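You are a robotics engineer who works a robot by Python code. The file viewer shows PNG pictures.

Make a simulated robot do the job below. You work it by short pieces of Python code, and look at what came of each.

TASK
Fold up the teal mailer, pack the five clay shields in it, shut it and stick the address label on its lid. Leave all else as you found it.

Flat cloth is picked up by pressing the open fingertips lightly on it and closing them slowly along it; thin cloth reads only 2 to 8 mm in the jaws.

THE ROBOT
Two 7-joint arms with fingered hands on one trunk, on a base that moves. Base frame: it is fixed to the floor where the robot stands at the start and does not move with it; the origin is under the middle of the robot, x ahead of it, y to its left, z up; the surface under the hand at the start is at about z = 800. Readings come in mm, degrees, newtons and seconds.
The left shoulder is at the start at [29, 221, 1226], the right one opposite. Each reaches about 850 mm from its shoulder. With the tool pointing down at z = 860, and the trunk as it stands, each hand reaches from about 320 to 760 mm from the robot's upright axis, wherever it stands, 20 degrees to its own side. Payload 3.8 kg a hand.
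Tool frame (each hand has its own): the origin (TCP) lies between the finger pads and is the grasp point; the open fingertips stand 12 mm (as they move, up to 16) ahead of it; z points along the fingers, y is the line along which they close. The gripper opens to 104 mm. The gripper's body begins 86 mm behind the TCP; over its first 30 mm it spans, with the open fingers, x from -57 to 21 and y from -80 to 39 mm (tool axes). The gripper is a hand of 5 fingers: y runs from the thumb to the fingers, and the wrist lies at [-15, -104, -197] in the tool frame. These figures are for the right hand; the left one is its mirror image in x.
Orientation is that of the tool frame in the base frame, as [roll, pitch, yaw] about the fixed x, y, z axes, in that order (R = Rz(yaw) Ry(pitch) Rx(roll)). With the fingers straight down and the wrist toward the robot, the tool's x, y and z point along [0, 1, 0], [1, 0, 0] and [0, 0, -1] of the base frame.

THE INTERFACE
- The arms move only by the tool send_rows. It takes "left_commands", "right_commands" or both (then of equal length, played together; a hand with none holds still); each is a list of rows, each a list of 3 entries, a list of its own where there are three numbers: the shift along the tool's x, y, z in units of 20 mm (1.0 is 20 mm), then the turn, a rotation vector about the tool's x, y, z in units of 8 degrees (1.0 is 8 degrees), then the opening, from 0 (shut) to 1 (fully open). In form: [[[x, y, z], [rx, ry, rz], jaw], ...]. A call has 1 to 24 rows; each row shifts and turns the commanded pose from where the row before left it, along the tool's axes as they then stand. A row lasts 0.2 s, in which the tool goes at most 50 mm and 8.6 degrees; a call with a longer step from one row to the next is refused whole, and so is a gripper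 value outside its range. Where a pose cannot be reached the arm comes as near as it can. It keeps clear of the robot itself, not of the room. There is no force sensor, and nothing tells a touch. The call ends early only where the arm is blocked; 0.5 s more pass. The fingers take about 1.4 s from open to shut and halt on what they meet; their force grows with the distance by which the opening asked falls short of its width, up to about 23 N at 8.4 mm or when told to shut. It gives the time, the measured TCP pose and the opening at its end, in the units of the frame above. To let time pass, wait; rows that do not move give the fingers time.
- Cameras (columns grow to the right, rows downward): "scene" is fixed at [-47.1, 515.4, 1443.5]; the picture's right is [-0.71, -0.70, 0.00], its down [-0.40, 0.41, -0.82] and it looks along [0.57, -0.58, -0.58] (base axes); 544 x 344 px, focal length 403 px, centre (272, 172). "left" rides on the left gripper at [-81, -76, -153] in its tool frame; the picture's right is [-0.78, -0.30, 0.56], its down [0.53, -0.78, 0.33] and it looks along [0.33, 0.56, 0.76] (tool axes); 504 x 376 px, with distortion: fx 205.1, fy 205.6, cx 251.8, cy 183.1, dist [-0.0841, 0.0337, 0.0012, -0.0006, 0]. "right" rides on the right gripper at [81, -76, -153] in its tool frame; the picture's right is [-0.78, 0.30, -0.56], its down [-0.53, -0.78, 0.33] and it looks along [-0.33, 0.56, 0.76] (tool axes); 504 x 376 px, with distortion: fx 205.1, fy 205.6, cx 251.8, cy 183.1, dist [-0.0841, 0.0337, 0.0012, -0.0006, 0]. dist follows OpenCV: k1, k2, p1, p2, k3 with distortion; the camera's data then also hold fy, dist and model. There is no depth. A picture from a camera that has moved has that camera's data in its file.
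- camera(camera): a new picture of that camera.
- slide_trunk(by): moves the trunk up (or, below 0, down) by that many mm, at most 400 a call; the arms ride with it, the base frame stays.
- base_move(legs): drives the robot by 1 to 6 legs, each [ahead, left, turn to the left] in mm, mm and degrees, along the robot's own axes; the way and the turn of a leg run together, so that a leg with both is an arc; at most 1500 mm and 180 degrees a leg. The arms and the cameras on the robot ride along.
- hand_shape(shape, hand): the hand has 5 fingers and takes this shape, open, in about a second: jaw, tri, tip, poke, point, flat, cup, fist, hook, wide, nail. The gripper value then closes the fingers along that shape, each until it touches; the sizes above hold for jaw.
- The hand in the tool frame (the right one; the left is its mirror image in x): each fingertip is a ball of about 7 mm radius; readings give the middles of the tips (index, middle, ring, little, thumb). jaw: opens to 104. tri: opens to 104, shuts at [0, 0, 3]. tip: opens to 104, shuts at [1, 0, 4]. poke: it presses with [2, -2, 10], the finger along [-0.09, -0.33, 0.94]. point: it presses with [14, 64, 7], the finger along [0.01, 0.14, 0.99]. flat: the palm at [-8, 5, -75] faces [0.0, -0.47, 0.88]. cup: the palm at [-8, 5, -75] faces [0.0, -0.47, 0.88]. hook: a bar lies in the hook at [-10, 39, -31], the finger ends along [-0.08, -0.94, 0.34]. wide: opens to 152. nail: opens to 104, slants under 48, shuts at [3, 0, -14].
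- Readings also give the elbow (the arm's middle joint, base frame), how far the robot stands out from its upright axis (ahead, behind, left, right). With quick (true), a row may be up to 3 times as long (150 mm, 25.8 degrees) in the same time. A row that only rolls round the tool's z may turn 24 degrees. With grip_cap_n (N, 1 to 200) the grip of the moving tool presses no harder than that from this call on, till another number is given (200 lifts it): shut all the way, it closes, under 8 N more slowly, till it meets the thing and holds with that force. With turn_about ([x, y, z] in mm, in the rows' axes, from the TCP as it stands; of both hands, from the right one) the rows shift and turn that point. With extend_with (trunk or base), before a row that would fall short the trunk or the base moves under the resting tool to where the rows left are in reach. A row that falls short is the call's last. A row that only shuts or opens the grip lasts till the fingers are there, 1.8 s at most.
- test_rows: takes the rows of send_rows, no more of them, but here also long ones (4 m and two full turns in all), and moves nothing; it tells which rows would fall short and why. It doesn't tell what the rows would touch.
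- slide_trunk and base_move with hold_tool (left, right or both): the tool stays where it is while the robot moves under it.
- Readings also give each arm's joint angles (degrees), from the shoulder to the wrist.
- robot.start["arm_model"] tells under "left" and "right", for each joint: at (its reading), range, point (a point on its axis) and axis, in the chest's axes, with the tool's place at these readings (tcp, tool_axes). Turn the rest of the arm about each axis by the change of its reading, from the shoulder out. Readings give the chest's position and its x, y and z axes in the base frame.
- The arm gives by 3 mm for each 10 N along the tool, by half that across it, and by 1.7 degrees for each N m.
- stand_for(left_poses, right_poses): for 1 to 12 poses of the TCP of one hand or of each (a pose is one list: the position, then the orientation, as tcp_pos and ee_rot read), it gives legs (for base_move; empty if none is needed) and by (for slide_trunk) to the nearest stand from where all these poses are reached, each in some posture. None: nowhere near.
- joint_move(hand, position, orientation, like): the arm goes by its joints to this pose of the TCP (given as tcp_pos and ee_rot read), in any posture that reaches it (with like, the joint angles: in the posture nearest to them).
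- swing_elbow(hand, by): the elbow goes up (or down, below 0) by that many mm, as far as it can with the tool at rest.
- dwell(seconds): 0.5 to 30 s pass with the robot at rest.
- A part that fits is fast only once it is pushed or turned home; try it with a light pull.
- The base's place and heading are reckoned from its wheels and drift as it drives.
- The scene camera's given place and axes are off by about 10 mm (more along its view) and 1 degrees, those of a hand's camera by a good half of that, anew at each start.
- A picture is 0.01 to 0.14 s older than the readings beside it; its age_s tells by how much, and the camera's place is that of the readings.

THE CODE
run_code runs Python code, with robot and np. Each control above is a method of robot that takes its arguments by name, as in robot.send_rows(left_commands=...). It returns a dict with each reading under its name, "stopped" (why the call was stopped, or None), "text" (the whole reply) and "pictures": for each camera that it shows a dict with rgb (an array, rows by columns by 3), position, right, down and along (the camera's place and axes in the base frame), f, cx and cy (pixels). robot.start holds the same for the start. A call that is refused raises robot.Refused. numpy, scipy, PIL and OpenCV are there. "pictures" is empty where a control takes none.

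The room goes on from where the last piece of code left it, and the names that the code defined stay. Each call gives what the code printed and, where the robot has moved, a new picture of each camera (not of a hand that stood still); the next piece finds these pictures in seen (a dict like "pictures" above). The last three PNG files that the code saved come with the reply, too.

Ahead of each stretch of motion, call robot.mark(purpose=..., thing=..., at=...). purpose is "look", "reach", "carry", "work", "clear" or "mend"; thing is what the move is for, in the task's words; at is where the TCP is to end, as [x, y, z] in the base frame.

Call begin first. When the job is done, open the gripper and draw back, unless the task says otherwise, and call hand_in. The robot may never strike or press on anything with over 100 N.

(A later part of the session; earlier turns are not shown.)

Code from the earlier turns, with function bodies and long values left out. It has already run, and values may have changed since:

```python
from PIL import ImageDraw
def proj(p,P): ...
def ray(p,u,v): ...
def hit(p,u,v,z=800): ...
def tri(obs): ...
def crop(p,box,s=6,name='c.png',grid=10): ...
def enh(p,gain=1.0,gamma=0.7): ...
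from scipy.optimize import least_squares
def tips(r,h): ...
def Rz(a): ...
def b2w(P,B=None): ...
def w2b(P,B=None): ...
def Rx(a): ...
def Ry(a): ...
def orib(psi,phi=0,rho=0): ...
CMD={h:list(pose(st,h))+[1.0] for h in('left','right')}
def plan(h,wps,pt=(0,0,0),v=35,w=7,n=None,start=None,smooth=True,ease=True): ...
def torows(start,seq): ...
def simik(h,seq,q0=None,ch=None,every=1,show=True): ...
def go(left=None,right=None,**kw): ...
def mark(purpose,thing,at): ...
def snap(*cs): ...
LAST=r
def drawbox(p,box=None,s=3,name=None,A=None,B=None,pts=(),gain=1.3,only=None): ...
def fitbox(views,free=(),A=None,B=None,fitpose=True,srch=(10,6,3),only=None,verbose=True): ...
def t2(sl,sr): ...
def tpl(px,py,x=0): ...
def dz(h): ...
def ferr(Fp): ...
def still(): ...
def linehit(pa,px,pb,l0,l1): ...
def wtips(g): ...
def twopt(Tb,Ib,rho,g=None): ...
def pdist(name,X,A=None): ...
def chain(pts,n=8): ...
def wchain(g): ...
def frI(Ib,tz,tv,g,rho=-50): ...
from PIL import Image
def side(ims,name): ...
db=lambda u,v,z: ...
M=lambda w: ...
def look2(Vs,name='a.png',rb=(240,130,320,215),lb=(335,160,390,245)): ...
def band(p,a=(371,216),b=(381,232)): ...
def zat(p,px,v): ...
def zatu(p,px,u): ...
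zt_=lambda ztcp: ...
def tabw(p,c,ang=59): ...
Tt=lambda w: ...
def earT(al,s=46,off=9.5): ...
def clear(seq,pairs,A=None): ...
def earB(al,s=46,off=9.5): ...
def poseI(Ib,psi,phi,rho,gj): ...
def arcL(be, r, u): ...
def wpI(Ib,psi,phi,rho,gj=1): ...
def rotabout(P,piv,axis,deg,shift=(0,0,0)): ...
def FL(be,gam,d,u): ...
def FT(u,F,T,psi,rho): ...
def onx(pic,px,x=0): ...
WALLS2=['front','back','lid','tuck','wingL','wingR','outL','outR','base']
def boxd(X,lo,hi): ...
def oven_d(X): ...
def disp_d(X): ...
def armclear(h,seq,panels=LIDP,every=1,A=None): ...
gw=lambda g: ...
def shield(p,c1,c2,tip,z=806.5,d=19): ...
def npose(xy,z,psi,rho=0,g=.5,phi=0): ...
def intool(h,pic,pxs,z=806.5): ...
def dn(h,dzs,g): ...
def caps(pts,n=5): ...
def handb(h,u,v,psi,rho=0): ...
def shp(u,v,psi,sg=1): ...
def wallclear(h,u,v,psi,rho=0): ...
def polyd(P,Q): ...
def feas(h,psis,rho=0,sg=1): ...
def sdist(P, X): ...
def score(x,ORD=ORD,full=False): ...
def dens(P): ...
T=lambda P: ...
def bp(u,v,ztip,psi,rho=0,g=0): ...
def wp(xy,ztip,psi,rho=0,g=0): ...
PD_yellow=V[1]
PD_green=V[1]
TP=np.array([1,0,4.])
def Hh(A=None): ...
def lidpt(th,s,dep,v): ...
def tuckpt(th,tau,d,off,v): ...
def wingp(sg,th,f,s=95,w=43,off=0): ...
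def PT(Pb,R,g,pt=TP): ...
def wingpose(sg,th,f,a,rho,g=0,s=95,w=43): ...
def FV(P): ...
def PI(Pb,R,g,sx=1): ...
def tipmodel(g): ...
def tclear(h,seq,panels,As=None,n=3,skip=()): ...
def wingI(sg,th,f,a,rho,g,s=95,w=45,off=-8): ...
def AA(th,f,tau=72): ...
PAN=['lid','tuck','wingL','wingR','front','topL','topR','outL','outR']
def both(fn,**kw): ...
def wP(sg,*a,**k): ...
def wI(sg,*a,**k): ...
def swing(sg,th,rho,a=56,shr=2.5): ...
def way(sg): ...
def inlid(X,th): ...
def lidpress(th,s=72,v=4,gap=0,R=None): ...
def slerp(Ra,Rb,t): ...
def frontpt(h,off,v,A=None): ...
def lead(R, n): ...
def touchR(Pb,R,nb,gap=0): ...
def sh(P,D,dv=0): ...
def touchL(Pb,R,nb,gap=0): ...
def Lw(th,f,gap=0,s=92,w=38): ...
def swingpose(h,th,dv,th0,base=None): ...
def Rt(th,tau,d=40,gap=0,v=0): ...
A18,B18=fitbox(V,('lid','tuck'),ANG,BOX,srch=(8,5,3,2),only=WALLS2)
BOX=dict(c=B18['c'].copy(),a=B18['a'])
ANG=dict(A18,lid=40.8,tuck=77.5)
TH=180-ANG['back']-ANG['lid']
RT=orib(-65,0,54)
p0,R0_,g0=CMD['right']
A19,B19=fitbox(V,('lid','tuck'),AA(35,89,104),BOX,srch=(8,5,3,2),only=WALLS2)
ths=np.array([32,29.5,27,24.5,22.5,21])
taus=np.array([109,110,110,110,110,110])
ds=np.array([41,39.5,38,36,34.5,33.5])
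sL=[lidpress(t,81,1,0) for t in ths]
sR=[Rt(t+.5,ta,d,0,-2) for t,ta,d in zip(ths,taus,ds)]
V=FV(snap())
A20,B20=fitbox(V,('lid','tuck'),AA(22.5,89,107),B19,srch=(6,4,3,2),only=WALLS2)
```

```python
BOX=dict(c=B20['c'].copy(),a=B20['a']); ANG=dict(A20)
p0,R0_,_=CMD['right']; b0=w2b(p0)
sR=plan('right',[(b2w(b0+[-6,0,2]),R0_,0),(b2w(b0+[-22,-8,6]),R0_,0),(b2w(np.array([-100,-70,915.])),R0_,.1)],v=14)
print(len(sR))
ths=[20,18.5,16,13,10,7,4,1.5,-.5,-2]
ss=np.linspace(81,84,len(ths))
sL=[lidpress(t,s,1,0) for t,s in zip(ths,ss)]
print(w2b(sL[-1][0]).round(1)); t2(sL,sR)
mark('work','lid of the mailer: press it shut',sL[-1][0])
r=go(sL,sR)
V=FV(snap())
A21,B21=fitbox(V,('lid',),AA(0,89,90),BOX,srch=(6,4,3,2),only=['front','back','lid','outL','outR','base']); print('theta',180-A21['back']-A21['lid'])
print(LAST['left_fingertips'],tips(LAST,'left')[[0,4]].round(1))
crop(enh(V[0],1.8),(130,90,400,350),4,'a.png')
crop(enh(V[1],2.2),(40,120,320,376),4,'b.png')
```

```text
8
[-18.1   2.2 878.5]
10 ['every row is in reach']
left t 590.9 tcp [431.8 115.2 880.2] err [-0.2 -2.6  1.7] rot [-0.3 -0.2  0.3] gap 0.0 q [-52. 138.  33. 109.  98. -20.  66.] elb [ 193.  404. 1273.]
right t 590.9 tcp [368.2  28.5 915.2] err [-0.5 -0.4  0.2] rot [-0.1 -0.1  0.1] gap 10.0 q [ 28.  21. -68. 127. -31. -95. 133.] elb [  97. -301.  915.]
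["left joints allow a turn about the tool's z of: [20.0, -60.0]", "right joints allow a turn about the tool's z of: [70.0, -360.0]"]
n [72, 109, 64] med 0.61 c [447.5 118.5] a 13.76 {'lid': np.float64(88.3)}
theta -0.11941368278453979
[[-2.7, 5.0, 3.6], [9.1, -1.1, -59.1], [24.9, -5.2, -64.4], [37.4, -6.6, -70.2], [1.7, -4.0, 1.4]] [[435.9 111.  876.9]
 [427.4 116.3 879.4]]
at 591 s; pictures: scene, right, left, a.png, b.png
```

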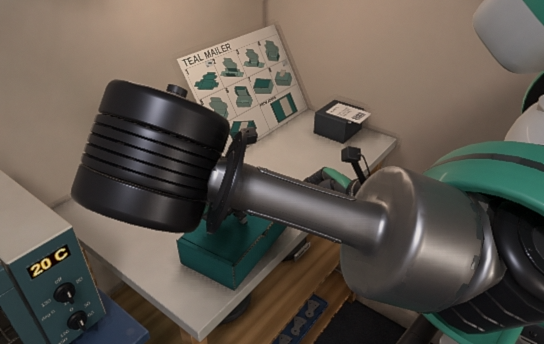

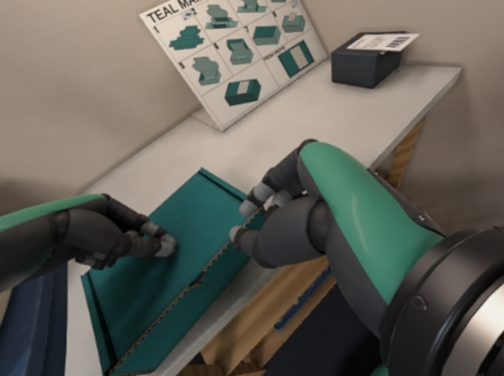

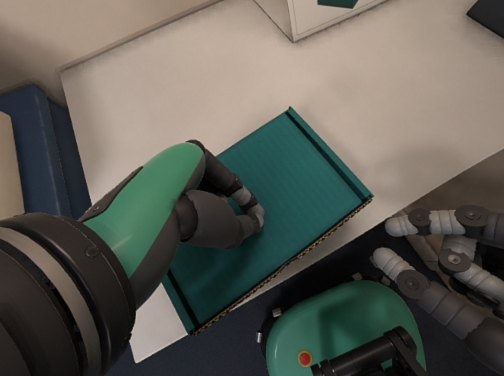

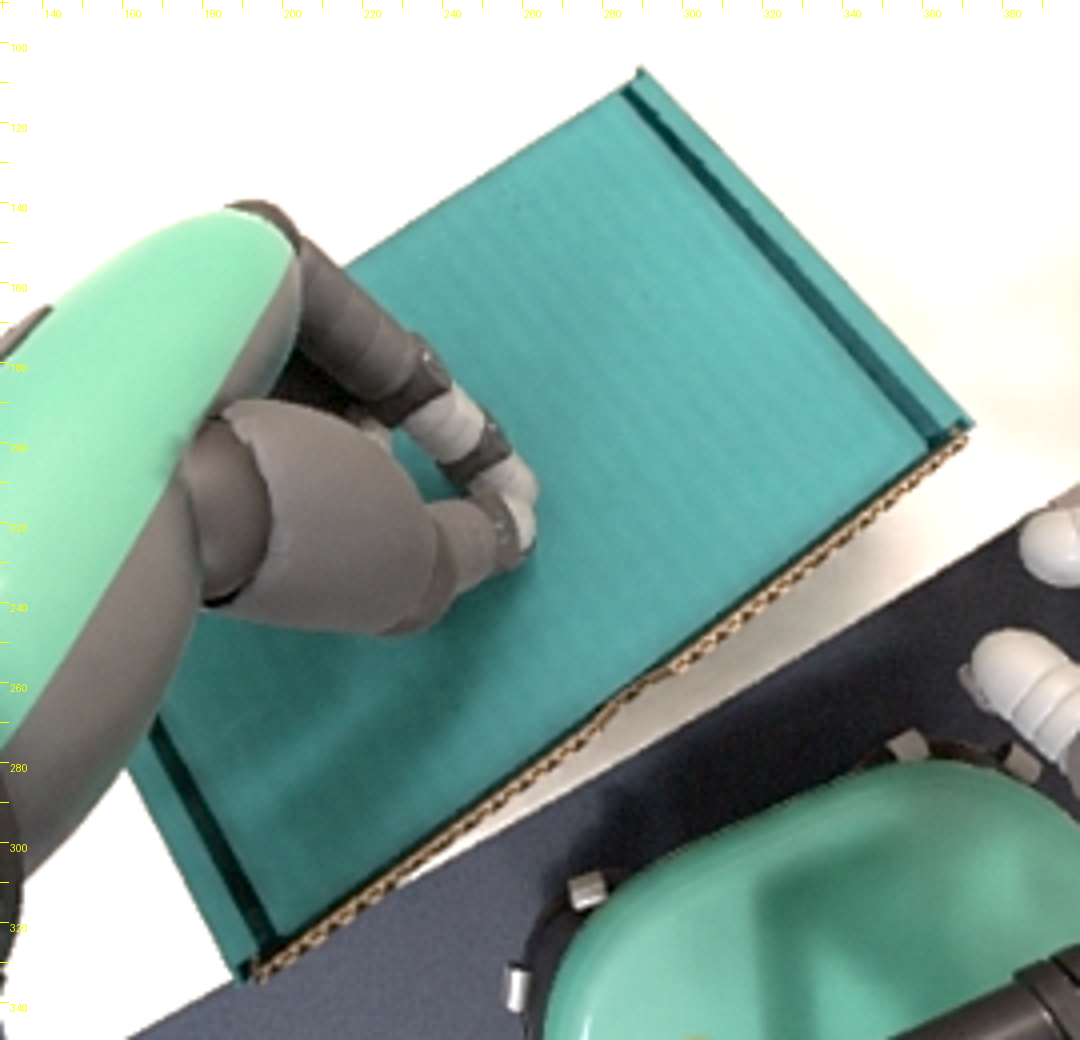

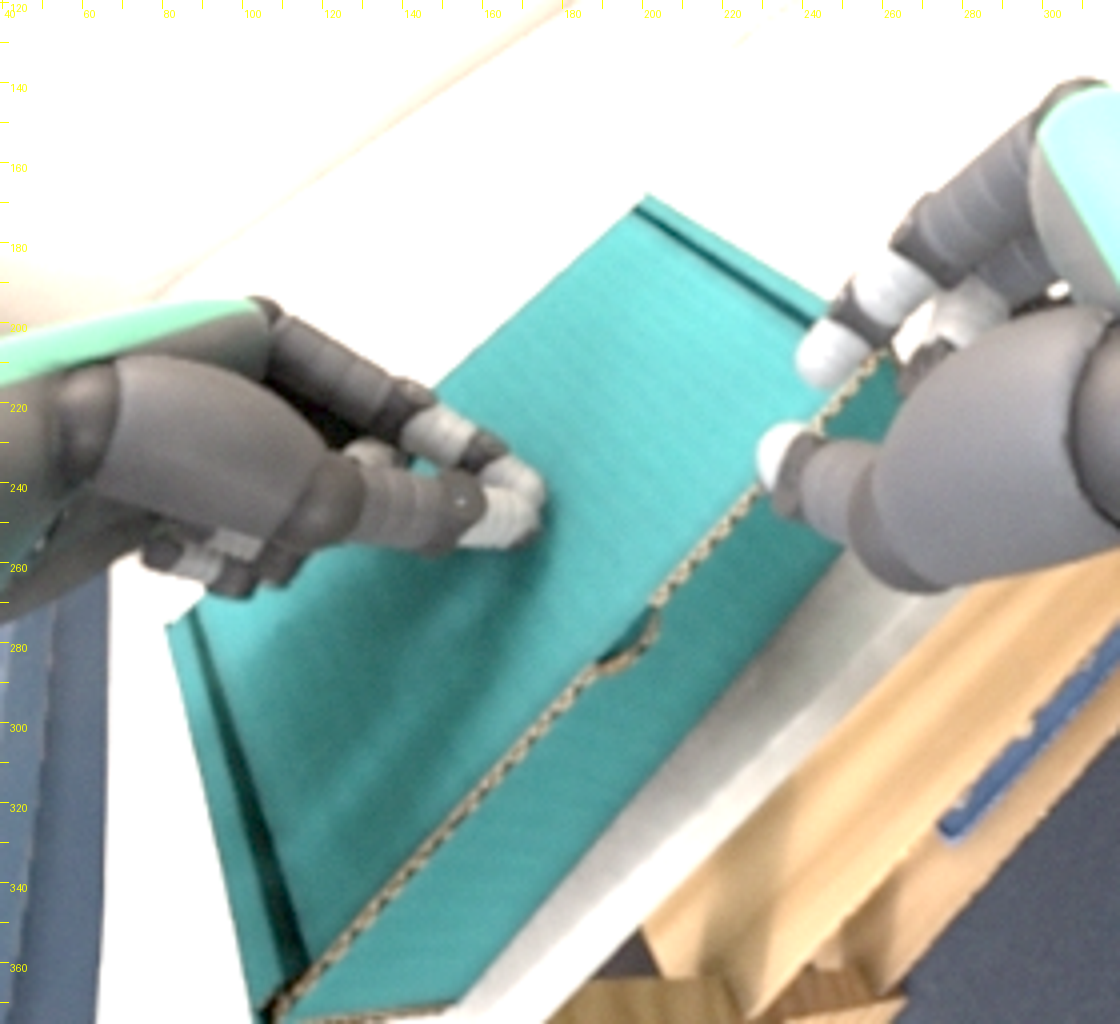

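```python
PR_closed=V[1]; PL_closed=V[0]; PS_closed=V[2]
BOX=dict(c=B21['c'].copy(),a=B21['a']); ANG=dict(A21)
p0,R0_,_=CMD['left']
tgt=(p0+db(0,6,18),R0_,0)
mark('clear','lid of the mailer',tgt[0])
r=go(plan('left',[tgt],n=4),None)
V=FV(snap())
A22,B22=fitbox(V,('lid',),ANG,BOX,srch=(6,4,3,2),only=['front','back','lid','outL','outR','base']); print('theta',180-A22['back']-A22['lid'])
crop(enh(V[1],2.2),(40,120,320,376),4,'b.png')
```

```text
left t 592.1 tcp [430.4 123.3 896.2] err [-0.2 -0.4 -0.3] rot [-0.2  0.1  0.3] gap 0.0 q [-50. 136.  34. 110. 100. -23.  63.] elb [ 182.  411. 1274.]
right t 592.1 tcp [368.3  28.5 915.3] err [-0.4 -0.4  0.3] rot [-0.1 -0.1  0.1] gap 10.0 q [ 28.  21. -68. 127. -31. -95. 133.] elb [ 102. -298.  914.]
["left joints allow a turn about the tool's z of: [20.0, -70.0]"]
n [82, 110, 53] med 0.54 c [447.7 118.2] a 13.61 {'lid': np.float64(88.4)}
theta -0.16697953819954137
at 592 s; pictures: scene, left, b.png
```

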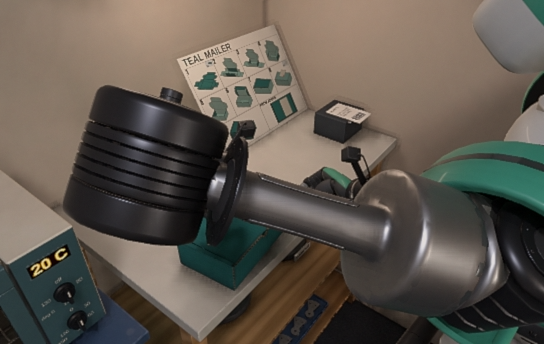

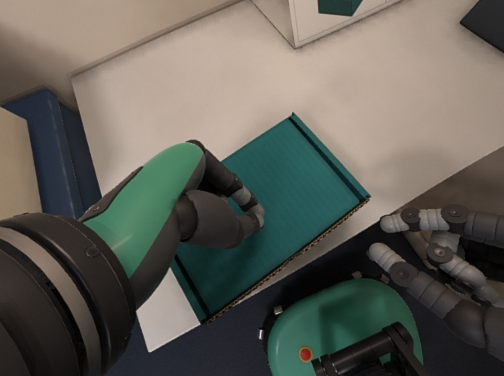

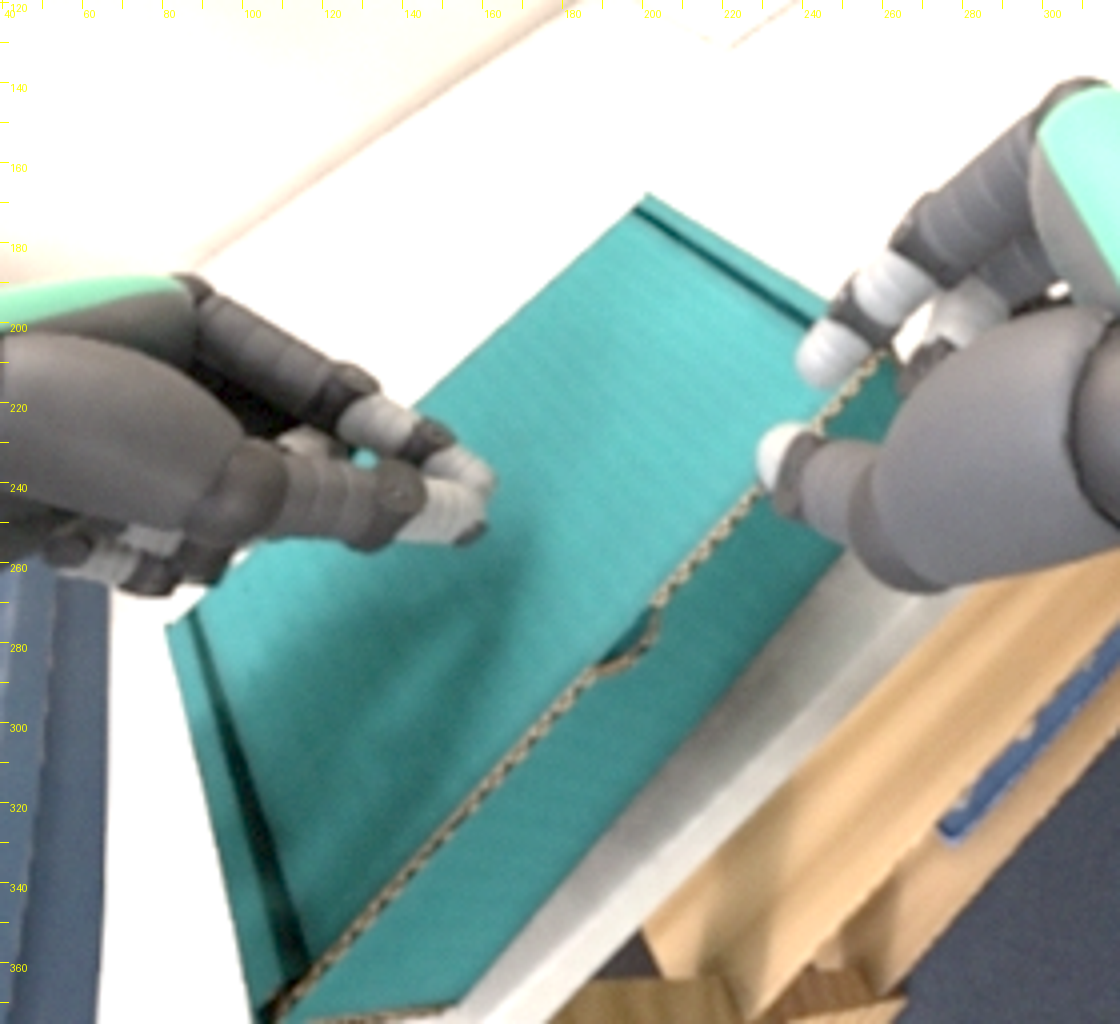

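```python
PR1=V[1]; PS1=V[2]
print(type(PD_yellow),PD_yellow['position'].round(),PD_green['position'].round(),PR1['position'].round())
def where(p):
    return proj(p,np.array([570,-440,868.]))
print(where(PD_yellow),where(PD_green),where(PR1),where(PS1))
def around(p,r=60,s=6,g=1.1):
    u,v=where(p); h,w=p['rgb'].shape[:2]; b=(int(max(0,u-r)),int(max(0,v-r)),int(min(w,u+r)),int(min(h,v+r))); return crop(enh(p,g),b,s,None)
side([around(PD_yellow),around(PD_green)],'a.png')
side([around(PR1,55,7),around(PS1,36,10)],'b.png')
side([crop(enh(PR1,1.2),(200,10,330,120),6,None),crop(enh(PS1,1.2),(220,80,310,150),8,None)],'c.png')
```

```text
<class 'dict'> [ 498. -378.  966.] [ 457. -203.  964.] [ 262.   35. 1065.]
[152.36499531 696.4667294 ] [346.62255664 124.31332038] [376.5797772   44.57930052] [346.29023121 112.3368029 ]
Traceback (most recent call last):
  File "code286", line 9, in <module>
    side([around(PD_yellow),around(PD_green)],'a.png')
          ~~~~~~^^^^^^^^^^^
  File "code286", line 8, in around
    u,v=where(p); h,w=p['rgb'].shape[:2]; b=(int(max(0,u-r)),int(max(0,v-r)),int(min(w,u+r)),int(min(h,v+r))); return crop(enh(p,g),b,s,None)
                                                                                                                      ~~~~^^^^^^^^^^^^^^^^^^^
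  File "code3", line 5, in crop
    im=Image.fromarray(p['rgb']).crop(box); im=im.resize((im.size[0]*s,im.size[1]*s),Image.BICUBIC)
ValueError: Coordinate 'lower' is less than 'upper'
at 592 s; pictures: none, as the robot has not moved
```

```python
side([crop(enh(PD_yellow,1.2),(0,0,504,376),2,None,20),around(PD_green,62,6)],'a.png')
side([around(PR1,55,7),around(PS1,36,10)],'b.png')
side([crop(enh(PR1,1.2),(200,10,330,120),6,None),crop(enh(PS1,1.2),(220,80,310,150),8,None)],'c.png')
```

```text
at 592 s; pictures: a.png, b.png, c.png
```

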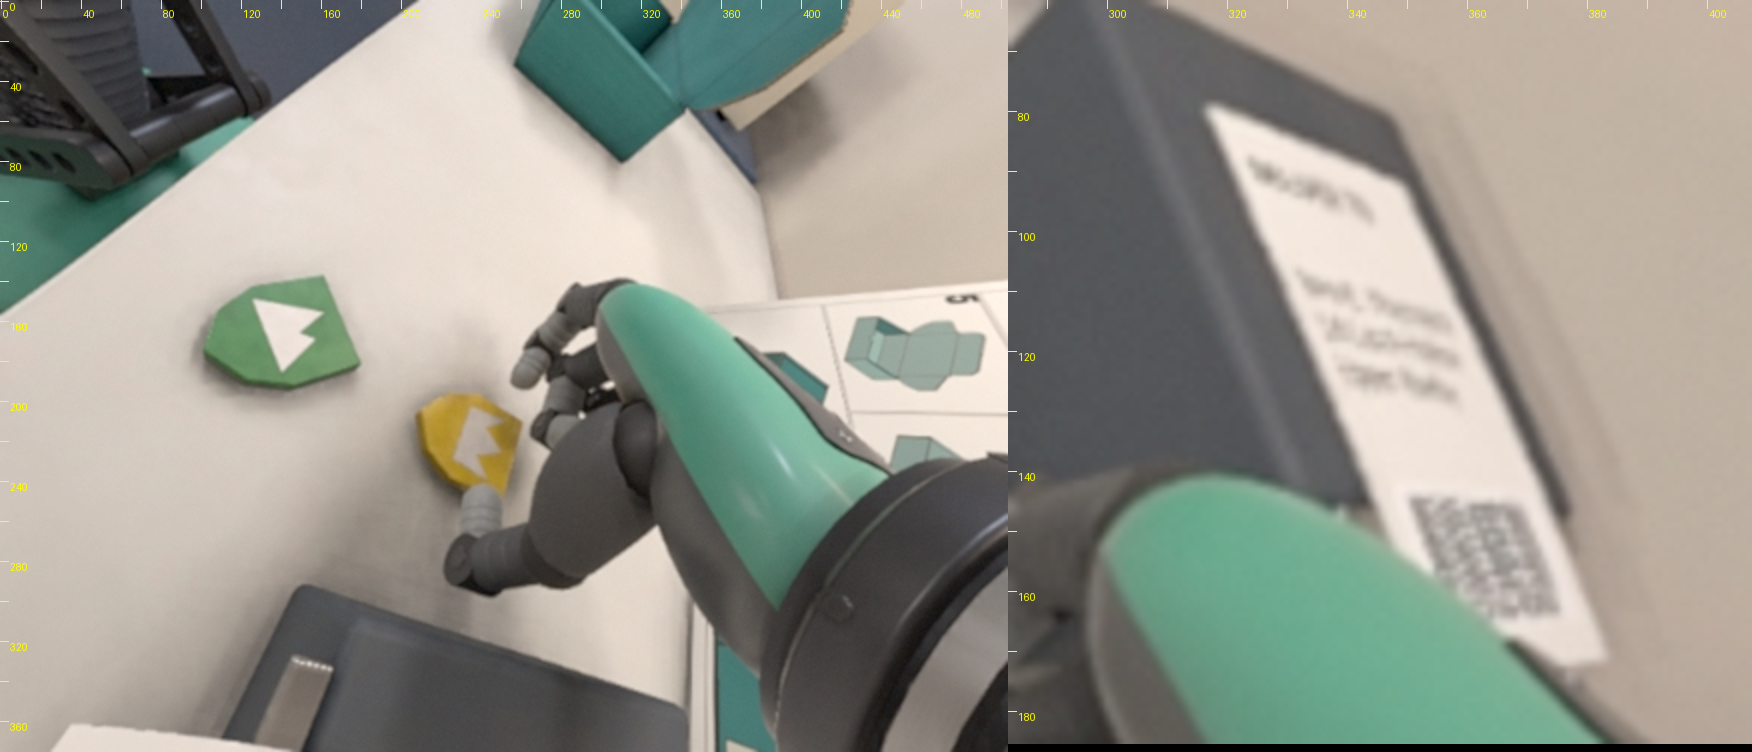

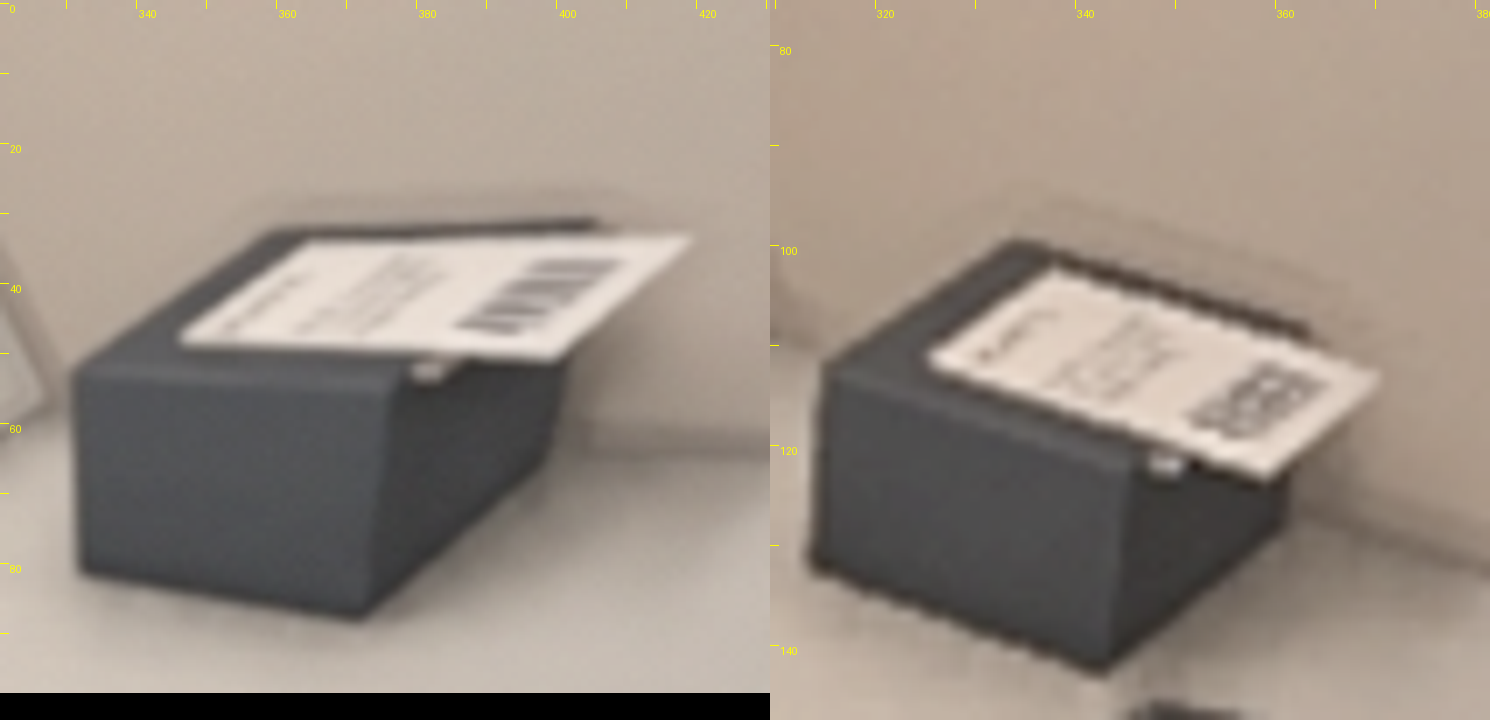

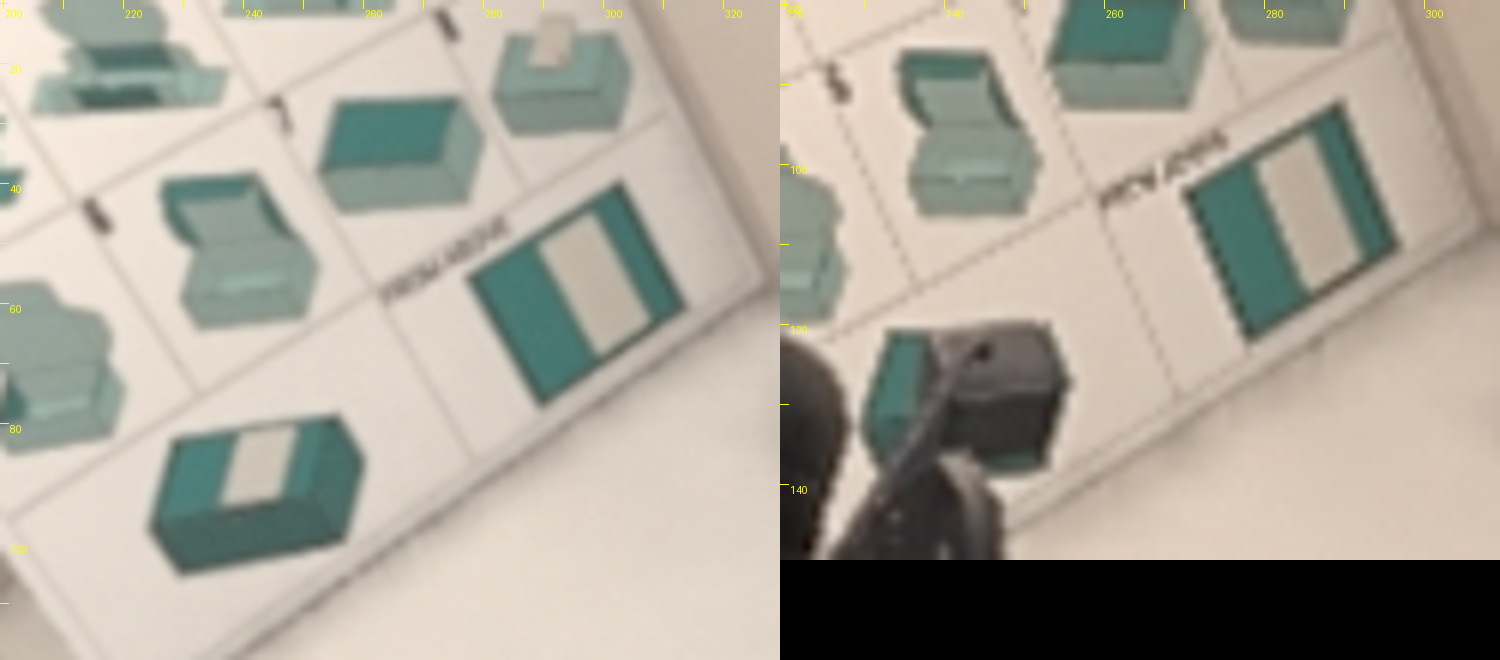

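```python
O={'FL':[(PR1,(346.3,48.5)),(PS1,(325,111.3)),(PD_green,(316.5,79))],'FR':[(PR1,(364,34)),(PS1,(337.8,102.3)),(PD_green,(350,92.3))],
   'NR':[(PR1,(419.5,33.3)),(PS1,(370.5,113)),(PD_green,(383.3,171.5))],'NL':[(PR1,(400.5,50.8)),(PS1,(359.5,123.5)),(PD_yellow,(35.5,362))]}
LC={}
for k,ob in O.items():
    s=least_squares(lambda X:np.concatenate([proj(p,X)-px for p,px in ob]),np.array([560,-440,870.])); LC[k]=s.x; print(k,s.x.round(1),s.fun.round(1))
for a,b in (('FL','FR'),('NL','NR'),('FL','NL'),('FR','NR')):
    d=LC[b]-LC[a]; print(a,b,np.linalg.norm(d).round(1),np.degrees(np.arctan2(d[1],d[0])).round(1))
import cv2
def nrm(p,px):
    d=ray(p,*px); d=d[1] if isinstance(d,tuple) else d
    return np.array([d@p['right'],d@p['down']])/(d@p['along'])
def rect(p,c4,W=217,Hh_=138,m=40,s=3):
    src=np.float32([nrm(p,c) for c in c4]); dst=np.float32([(0,0),(W,0),(W,Hh_),(0,Hh_)]); Hm=cv2.getPerspectiveTransform(dst,src)
    xs,ys=np.meshgrid(np.arange(-m,W+m,1/s),np.arange(-m,Hh_+m,1/s)); q=np.stack([xs,ys,np.ones_like(xs)],-1)@Hm.T; q=q[...,:2]/q[...,2:]
    X=p['position']+300*(p['along']+q[...,:1]*p['right']+q[...,1:]*p['down']); uv=proj(p,X.reshape(-1,3)).reshape(*xs.shape,2)
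    im=cv2.remap(p['rgb'],uv[...,0].astype('f'),uv[...,1].astype('f'),cv2.INTER_CUBIC); im=Image.fromarray(im); d=ImageDraw.Draw(im)
    for x in range(0,W+1,20): d.line([((x+m)*s,0),((x+m)*s,12)],fill=(255,0,0)); d.text(((x+m)*s+2,12),str(x),fill=(255,0,0))
    for y in range(0,Hh_+1,20): d.line([(0,(y+m)*s),(12,(y+m)*s)],fill=(255,0,0)); d.text((14,(y+m)*s),str(y),fill=(255,0,0))
    return im
side([rect(PR1,[(277.5,55.5),(303,39.5),(314,60.5),(289.5,77.5)]),rect(PS1,[(270,103.3),(289.3,92.2),(297,110.3),(278.2,122.3)])],'a.png')
```

```text
FL [ 609.6 -386.6  877.2] [-1.   0.1  0.5 -0.2  0.2  0.3]
FR [ 615.7 -457.8  879.9] [ 0.1  0.5  0.3  0.   0.2 -0.3]
NR [ 507.3 -478.4  875.2] [-0.3  0.8  0.6 -0.2  0.5 -0.1]
NL [ 499.  -403.3  874.5] [-1.7  0.5 -0.4 -1.  -0.2 -0.1]
FL FR 71.5 -85.1
NL NR 75.6 -83.7
FL NL 111.8 -171.4
FR NR 110.4 -169.2
at 592 s; pictures: a.png
```

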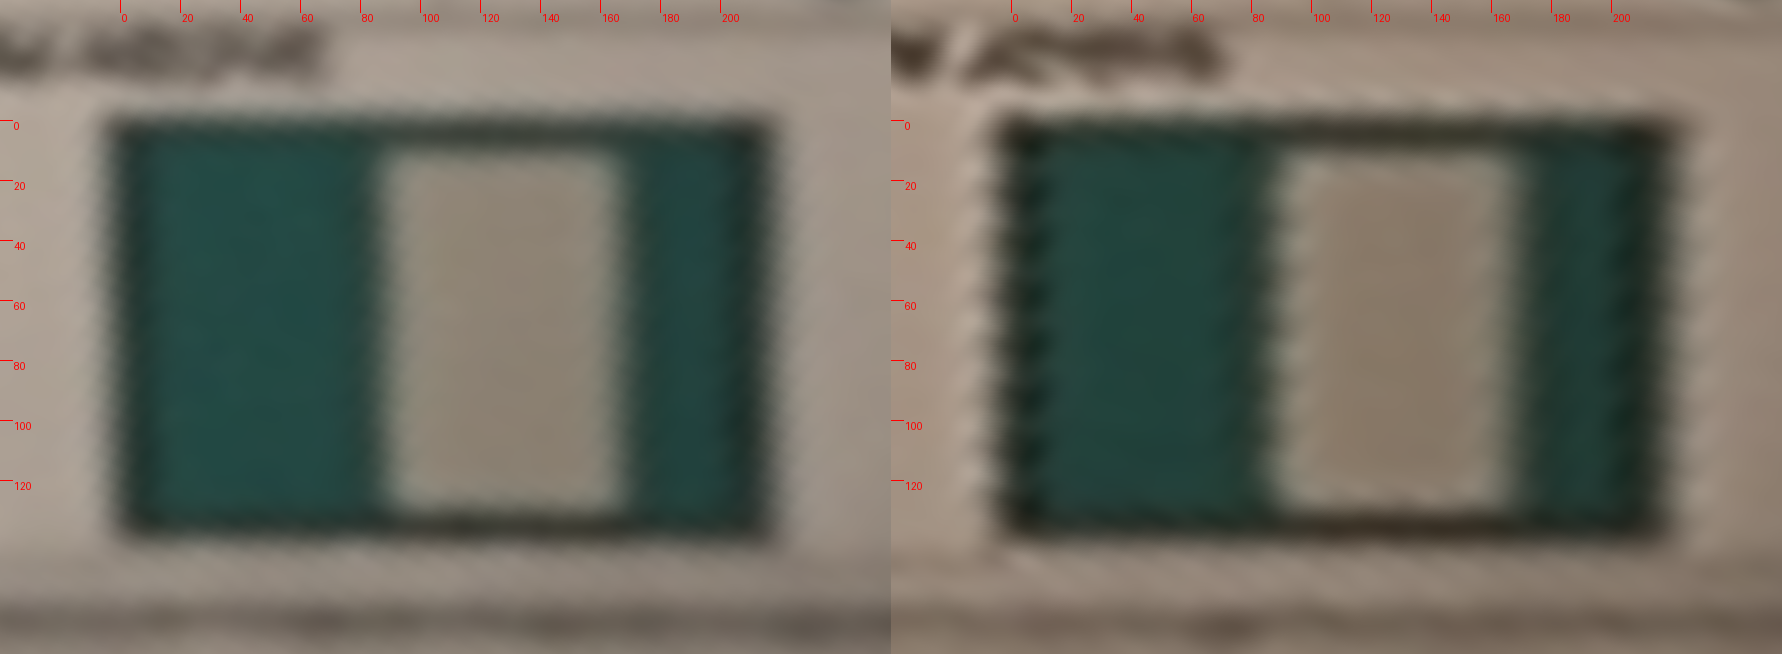

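```python
print('table corner',tri([(PR1,461.5,66.5),(PS1,396.5,139.5)]), hit(PR1,461.5,66.5,800), hit(PR1,402,66,800))
def oriL(psi,pitch,up=True,roll=0):
    z=np.array([1.,0,0]); y=np.array([0,0,1. if up else -1]); x=np.cross(y,z)
    return Rz(psi)@Ry(pitch)@Rx(roll)@np.c_[x,y,z]
Nmid=(LC['NL']+LC['NR'])/2; ax=np.array([np.cos(np.radians(7.5)),np.sin(np.radians(7.5)),0])
G=Nmid+ax*12
for up in (True,False):
  for dpsi in (0,25):
    Rg=oriL(7.5+dpsi,8,up); Rp=oriL(BOX['a']+dpsi,12,up)
    pre=(G-Rg@[0,0,60],Rg,.3); gr=(G-Rg@TP,Rg,.3); pl=(b2w(np.array([-45,-19.5,895.])),Rp,0)
    s=plan('right',[(np.array([385,-200,925.]),slerp(CMD['right'][1],Rg,.55),.3),pre,gr],v=40,w=8)
    s2=plan('right',[(gr[0]+[-10,0,50],Rg,0),(pl[0]+[0,0,40],Rp,0),pl],v=45,start=gr)
    print('up',up,dpsi,len(s)); q=simik('right',s,every=5); simik('right',s2,q0=q,every=5); t2(None,s+s2)
```

```text
table corner (array([ 426.48451183, -509.38132955,  805.95610398]), [3.455260386107523, 3.4552603861075]) [ 434.36618027 -527.48207589  800.        ] [ 537.8893095  -502.18770818  800.        ]
up True 0 16
0 [369.  10. 917.] q [ 29.  24. -69. 129. -33. -95. 132.] e0.0 elb [  97. -317.  920.] wr [ 168.  -10. 1014.]
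5 [ 382. -174.  925.] q [ 28.  64. -74. 135. -57. -80. 139.] e0.0 elb [  45. -473. 1034.] wr [ 159. -179.  940.]
10 [ 409. -359.  908.] q [ 27.  82. -75. 111. -83. -75. 167.] e0.0 elb [  13. -508. 1113.] wr [ 190. -379.  867.]
12 [ 433. -429.  893.] q [ 35.  78. -83.  93. -90. -78. 172.] e11.0 elb [  28. -502. 1097.] wr [ 218. -449.  834.]
13 [ 456. -447.  883.] q [  51.   72. -101.   81.  -90.  -84.  172.] e16.5 elb [  61. -492. 1086.] wr [ 244. -471.  814.]
14 [ 493. -444.  878.] q [ 50.  67. -96.  75. -90. -80. 172.] e20.7 elb [  77. -480. 1069.] wr [ 280. -465.  810.]
15 [ 511. -441.  875.] q [ 50.  65. -94.  72. -90. -77. 172.] e22.3 elb [  86. -473. 1061.] wr [ 297. -459.  809.]
0 [ 509. -441.  889.] q [ 52.  67. -95.  75. -90. -77. 172.] e20.0 elb [  82. -479. 1070.] wr [ 296. -461.  821.]
1 [ 505. -441.  916.] q [ 55.  71. -96.  80. -90. -76. 172.] e15.8 elb [  72. -488. 1088.] wr [ 293. -466.  845.]
2 [ 495. -435.  927.] q [  58.   74. -100.   84.  -90.  -76.  172.] e12.1 elb [  66. -494. 1100.] wr [ 285. -465.  855.]
5 [ 464. -312.  932.] q [  57.   73. -100.  102.  -89.  -77.  157.] e0.0 elb [  67. -492. 1095.] wr [ 258. -361.  860.]
10 [ 432. -102.  934.] q [  53.   51. -100.  112.  -81.  -80.  125.] e0.0 elb [ 131. -430. 1027.] wr [ 226. -159.  867.]
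15 [408.  89. 916.] q [ 49.  19. -99.  97. -78. -82. 110.] e0.0 elb [ 173. -288.  959.] wr [204.  23. 855.]
16 [408.  89. 895.] q [  48.   17. -100.   92.  -79.  -83.  113.] e0.0 elb [ 169. -282.  954.] wr [204.  23. 834.]
24 ['right hand would fall short: row 10, 11, 12, 13, 14 (row 10: joint 7 at its end (1 is at the shoulder); short by 56.0 mm and 11.0 degrees; another pos']
up True 25 17
0 [369.  11. 917.] q [ 28.  25. -69. 129. -33. -93. 133.] e0.0 elb [  96. -321.  920.] wr [ 168.  -13. 1012.]
5 [ 381. -163.  925.] q [ 26.  70. -72. 133. -64. -67. 153.] e0.0 elb [  33. -487. 1057.] wr [ 163. -212.  930.]
8 [ 394. -273.  921.] q [-19.  75. -24. 122. -90. -55. 169.] e15.1 elb [ -30. -501. 1082.] wr [ 181. -328.  898.]
9 [ 400. -310.  917.] q [-16.  79. -27. 118. -90. -60. 169.] e31.8 elb [ -20. -506. 1100.] wr [ 185. -353.  893.]
10 [ 407. -347.  913.] q [ -3.  83. -42. 114. -90. -65. 169.] e47.9 elb [  -5. -509. 1115.] wr [ 191. -379.  884.]
11 [ 415. -384.  907.] q [ 36.  85. -83. 108. -90. -71. 169.] e63.5 elb [  13. -510. 1125.] wr [ 198. -407.  873.]
12 [ 426. -420.  900.] q [  72.   82. -123.  101.  -90.  -77.  169.] e78.5 elb [  34. -508. 1132.] wr [ 207. -438.  860.]
13 [ 442. -454.  892.] q [  74.   79. -126.   91.  -92.  -81.  169.] e93.7 elb [  44. -506. 1130.] wr [ 220. -481.  853.]
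14 [ 464. -471.  883.] q [  81.   71. -137.   81.  -91.  -87.  169.] e100.9 elb [  86. -492. 1121.] wr [ 244. -499.  832.]
15 [ 497. -454.  878.] q [  72.   69. -123.   78.  -92.  -81.  169.] e100.0 elb [  92. -486. 1104.] wr [ 275. -480.  830.]
16 [ 512. -442.  875.] q [  62.   68. -108.   78.  -95.  -76.  169.] e98.8 elb [  87. -484. 1089.] wr [ 289. -468.  830.]
0 [ 510. -442.  889.] q [  63.   70. -108.   80.  -95.  -75.  169.] e97.3 elb [  82. -487. 1096.] wr [ 288. -468.  840.]
1 [ 506. -442.  916.] q [  66.   74. -108.   84.  -96.  -74.  169.] e94.7 elb [  72. -494. 1109.] wr [ 287. -469.  861.]
2 [ 495. -436.  927.] q [  66.   76. -108.   87.  -97.  -74.  169.] e91.4 elb [  63. -498. 1115.] wr [ 279. -467.  869.]
3 [ 482. -396.  929.] q [  66.   76. -108.   91.  -99.  -74.  169.] e76.7 elb [  62. -499. 1115.] wr [ 273. -446.  867.]
4 [ 472. -354.  931.] q [  65.   75. -108.   94. -101.  -74.  169.] e61.5 elb [  65. -497. 1112.] wr [ 271. -423.  866.]
5 [ 464. -313.  932.] q [  65.   74. -108.   97. -103.  -73.  169.] e46.4 elb [  70. -495. 1109.] wr [ 270. -398.  866.]
6 [ 457. -271.  932.] q [  65.   72. -108.   99. -104.  -72.  169.] e31.4 elb [  78. -491. 1104.] wr [ 272. -373.  866.]
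7 [ 451. -229.  933.] q [  89.   63. -139.  100.  -96.  -81.  169.] e12.5 elb [ 129. -474. 1132.] wr [ 278. -352.  864.]
10 [ 432. -103.  934.] q [  85.   51. -134.  107.  -88.  -79.  156.] e0.0 elb [ 175. -437. 1114.] wr [ 270. -241.  867.]
15 [408.  89. 916.] q [  75.   24. -123.  100.  -74.  -78.  138.] e0.0 elb [ 235. -318. 1055.] wr [251. -57. 855.]
16 [408.  89. 895.] q [  73.   22. -124.   95.  -76.  -79.  140.] e0.0 elb [ 232. -310. 1044.] wr [251. -57. 834.]
24 ['every row is in reach']
up False 0 18
0 [369.  14. 917.] q [ 27.  23. -66. 129. -31. -95. 136.] e0.0 elb [  91. -309.  914.] wr [ 172.   -8. 1021.]
5 [ 378. -132.  925.] q [  7.  43. -38. 143. -12. -83. 165.] e0.0 elb [   8. -406.  946.] wr [ 184. -143. 1036.]
6 [ 381. -161.  925.] q [  4.  46. -31. 143.  -6. -80. 172.] e5.0 elb [  -3. -422.  958.] wr [ 192. -168. 1035.]
7 [ 384. -189.  925.] q [ -5.  44. -19. 143.  -1. -75. 172.] e6.8 elb [ -32. -417.  954.] wr [ 198. -196. 1037.]
10 [ 398. -298.  917.] q [-21.  43.  11. 139.  23. -62. 171.] e0.0 elb [ -90. -424.  973.] wr [ 210. -305. 1038.]
15 [ 456. -447.  883.] q [-11.  45.  20. 110.  54. -56. 171.] e0.0 elb [ -51. -434.  973.] wr [ 275. -456. 1014.]
17 [ 511. -439.  875.] q [  4.  44.   9. 100.  51. -56. 171.] e0.0 elb [   4. -427.  964.] wr [ 330. -448. 1006.]
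0 [ 509. -439.  889.] q [  4.  43.  11. 102.  51. -59. 171.] e0.0 elb [   4. -426.  963.] wr [ 328. -448. 1020.]
5 [ 464. -310.  932.] q [  6.  15.  13. 126.  27. -84. 171.] e0.0 elb [   7. -305.  892.] wr [ 286. -325. 1066.]
10 [ 432. -102.  934.] q [ -0. -17. -15. 132. -15. -86. 171.] e0.0 elb [ -20. -130.  894.] wr [ 257. -121. 1072.]
11 [427. -60. 934.] q [ -1. -17. -20. 131. -16. -84. 171.] e14.5 elb [ -26. -127.  895.] wr [ 251.  -95. 1070.]
12 [421. -18. 935.] q [ -2. -17. -25. 129. -17. -82. 171.] e29.1 elb [ -31. -125.  896.] wr [ 246.  -70. 1066.]
13 [416.  24. 935.] q [ -3. -17. -29. 127. -18. -80. 171.] e43.7 elb [ -34. -124.  897.] wr [ 240.  -46. 1061.]
14 [411.  66. 935.] q [ -3. -17. -32. 125. -18. -78. 171.] e58.2 elb [ -35. -122.  897.] wr [ 236.  -23. 1056.]
15 [408.  89. 916.] q [ -4. -17. -33. 121. -17. -74. 171.] e63.2 elb [ -40. -122.  898.] wr [ 236.   -9. 1037.]
16 [408.  89. 895.] q [ -5. -17. -32. 119. -16. -71. 171.] e61.0 elb [ -48. -122.  899.] wr [ 237.   -8. 1017.]
24 ['right hand would fall short: row 5, 6, 7, 19, 20, 21, 22, 23, 24 (row 5: joint 4 at its end (1 is at the shoulder); short by 9.0 mm and 2.0 degrees; a']
up False 25 17
0 [369.  12. 917.] q [ 27.  23. -65. 130. -29. -94. 135.] e0.0 elb [  91. -313.  915.] wr [ 174.  -13. 1024.]
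5 [ 380. -158.  925.] q [  3.  53. -23. 144.  12. -74. 161.] e1.9 elb [  -3. -447.  985.] wr [ 205. -201. 1054.]
10 [ 407. -344.  913.] q [-36.  63.  30. 125.  65. -46. 147.] e0.0 elb [ -78. -489. 1068.] wr [ 240. -408. 1048.]
15 [ 496. -453.  878.] q [ 10.  73. -14.  84. 108. -45. 128.] e0.0 elb [  17. -499. 1082.] wr [ 336. -537. 1008.]
16 [ 511. -441.  875.] q [ 16.  70. -18.  83. 103. -46. 131.] e0.0 elb [  29. -493. 1069.] wr [ 351. -525. 1006.]
0 [ 509. -441.  889.] q [ 15.  72. -17.  85. 104. -46. 132.] e0.0 elb [  26. -497. 1078.] wr [ 348. -525. 1020.]
5 [ 464. -312.  932.] q [ -1.  84.  -8. 115.  89. -36. 165.] e0.0 elb [   7. -512. 1136.] wr [ 309. -400. 1066.]
10 [ 432. -102.  934.] q [ 10.  17. -12. 130.  29. -86. 171.] e0.0 elb [  27. -301.  893.] wr [ 282. -194. 1072.]
15 [408.  89. 916.] q [  8. -12. -34. 118.  -4. -85. 171.] e0.0 elb [  17. -144.  892.] wr [ 266.   -7. 1059.]
16 [408.  89. 895.] q [  7. -11. -34. 116.  -4. -82. 171.] e0.0 elb [   9. -150.  889.] wr [ 266.   -7. 1038.]
24 ['every row is in reach']
at 592 s; pictures: scene
```

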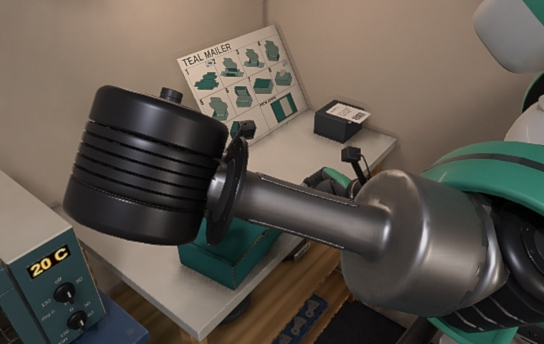

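```python
crop(enh(PS1,1.6),(250,0,450,300),4,'a.png')
crop(enh(PR1,2.0),(300,0,504,330),4,'b.png')
crop(enh(PD_green,1.5),(0,0,504,376),2,'c.png',20)
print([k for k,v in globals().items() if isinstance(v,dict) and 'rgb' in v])
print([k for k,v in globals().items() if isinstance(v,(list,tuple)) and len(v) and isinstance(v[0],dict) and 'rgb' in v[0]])
```

```text
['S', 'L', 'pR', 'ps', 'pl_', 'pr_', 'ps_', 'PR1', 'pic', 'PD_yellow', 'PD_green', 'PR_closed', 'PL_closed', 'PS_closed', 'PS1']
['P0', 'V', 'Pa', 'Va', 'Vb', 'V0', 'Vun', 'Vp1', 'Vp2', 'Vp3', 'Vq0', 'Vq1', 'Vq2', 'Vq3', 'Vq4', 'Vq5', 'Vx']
at 592 s; pictures: a.png, b.png, c.png
```

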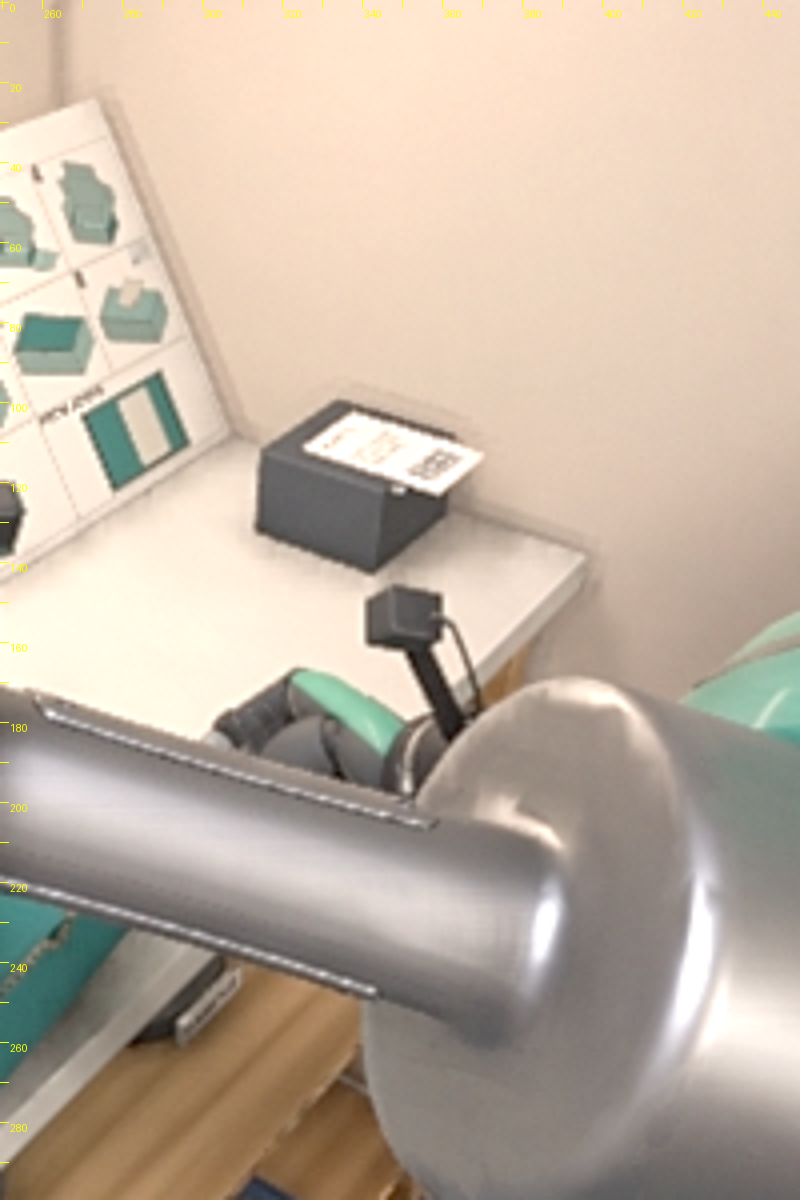

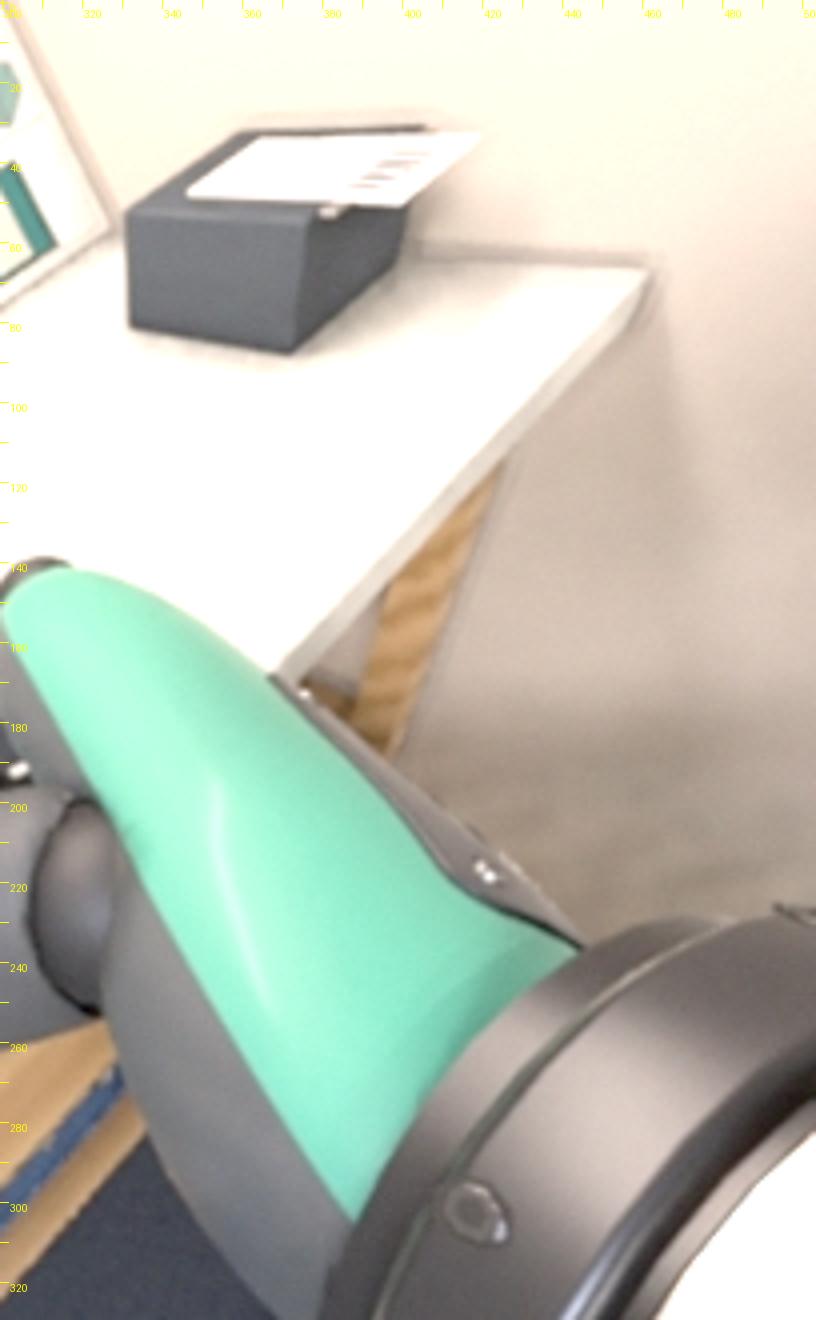

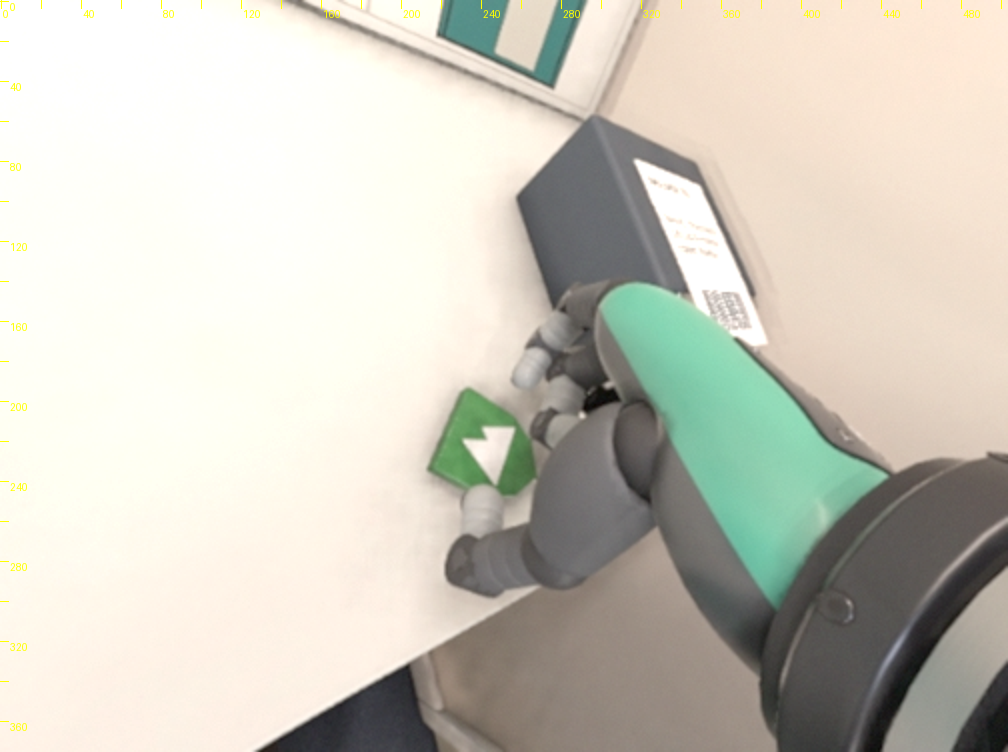

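```python
side([crop(enh(PD_green,2.0),(170,300,270,376),7,None),crop(enh(V[0],2.2),(400,130,504,300),4,None)],'a.png')
Rg=oriL(7.5-15,8,True)
s=plan('right',[(np.array([385,-200,925.]),slerp(CMD['right'][1],Rg,.55),.3),(G-Rg@[0,0,60],Rg,.3),(G-Rg@TP,Rg,.3)],v=40,w=8)
print(robot.test_rows(right_commands=torows(CMD['right'],s))['text'])
crop(enh(robot.start['pictures']['right'],1.8),(0,0,504,376),2,'b.png',20)
crop(enh(robot.start['pictures']['scene'],1.8),(0,0,544,344),2,'c.png',20)
```

```text
every row is in reach
right fingertips at the last pose, as now bent (base frame): [[516.0, -441.0, 888.0], [463.0, -444.0, 879.0], [453.0, -458.0, 877.0], [444.0, -469.0, 876.0], [512.0, -441.0, 863.0]]
at 592 s; pictures: scene, a.png, b.png, c.png
```

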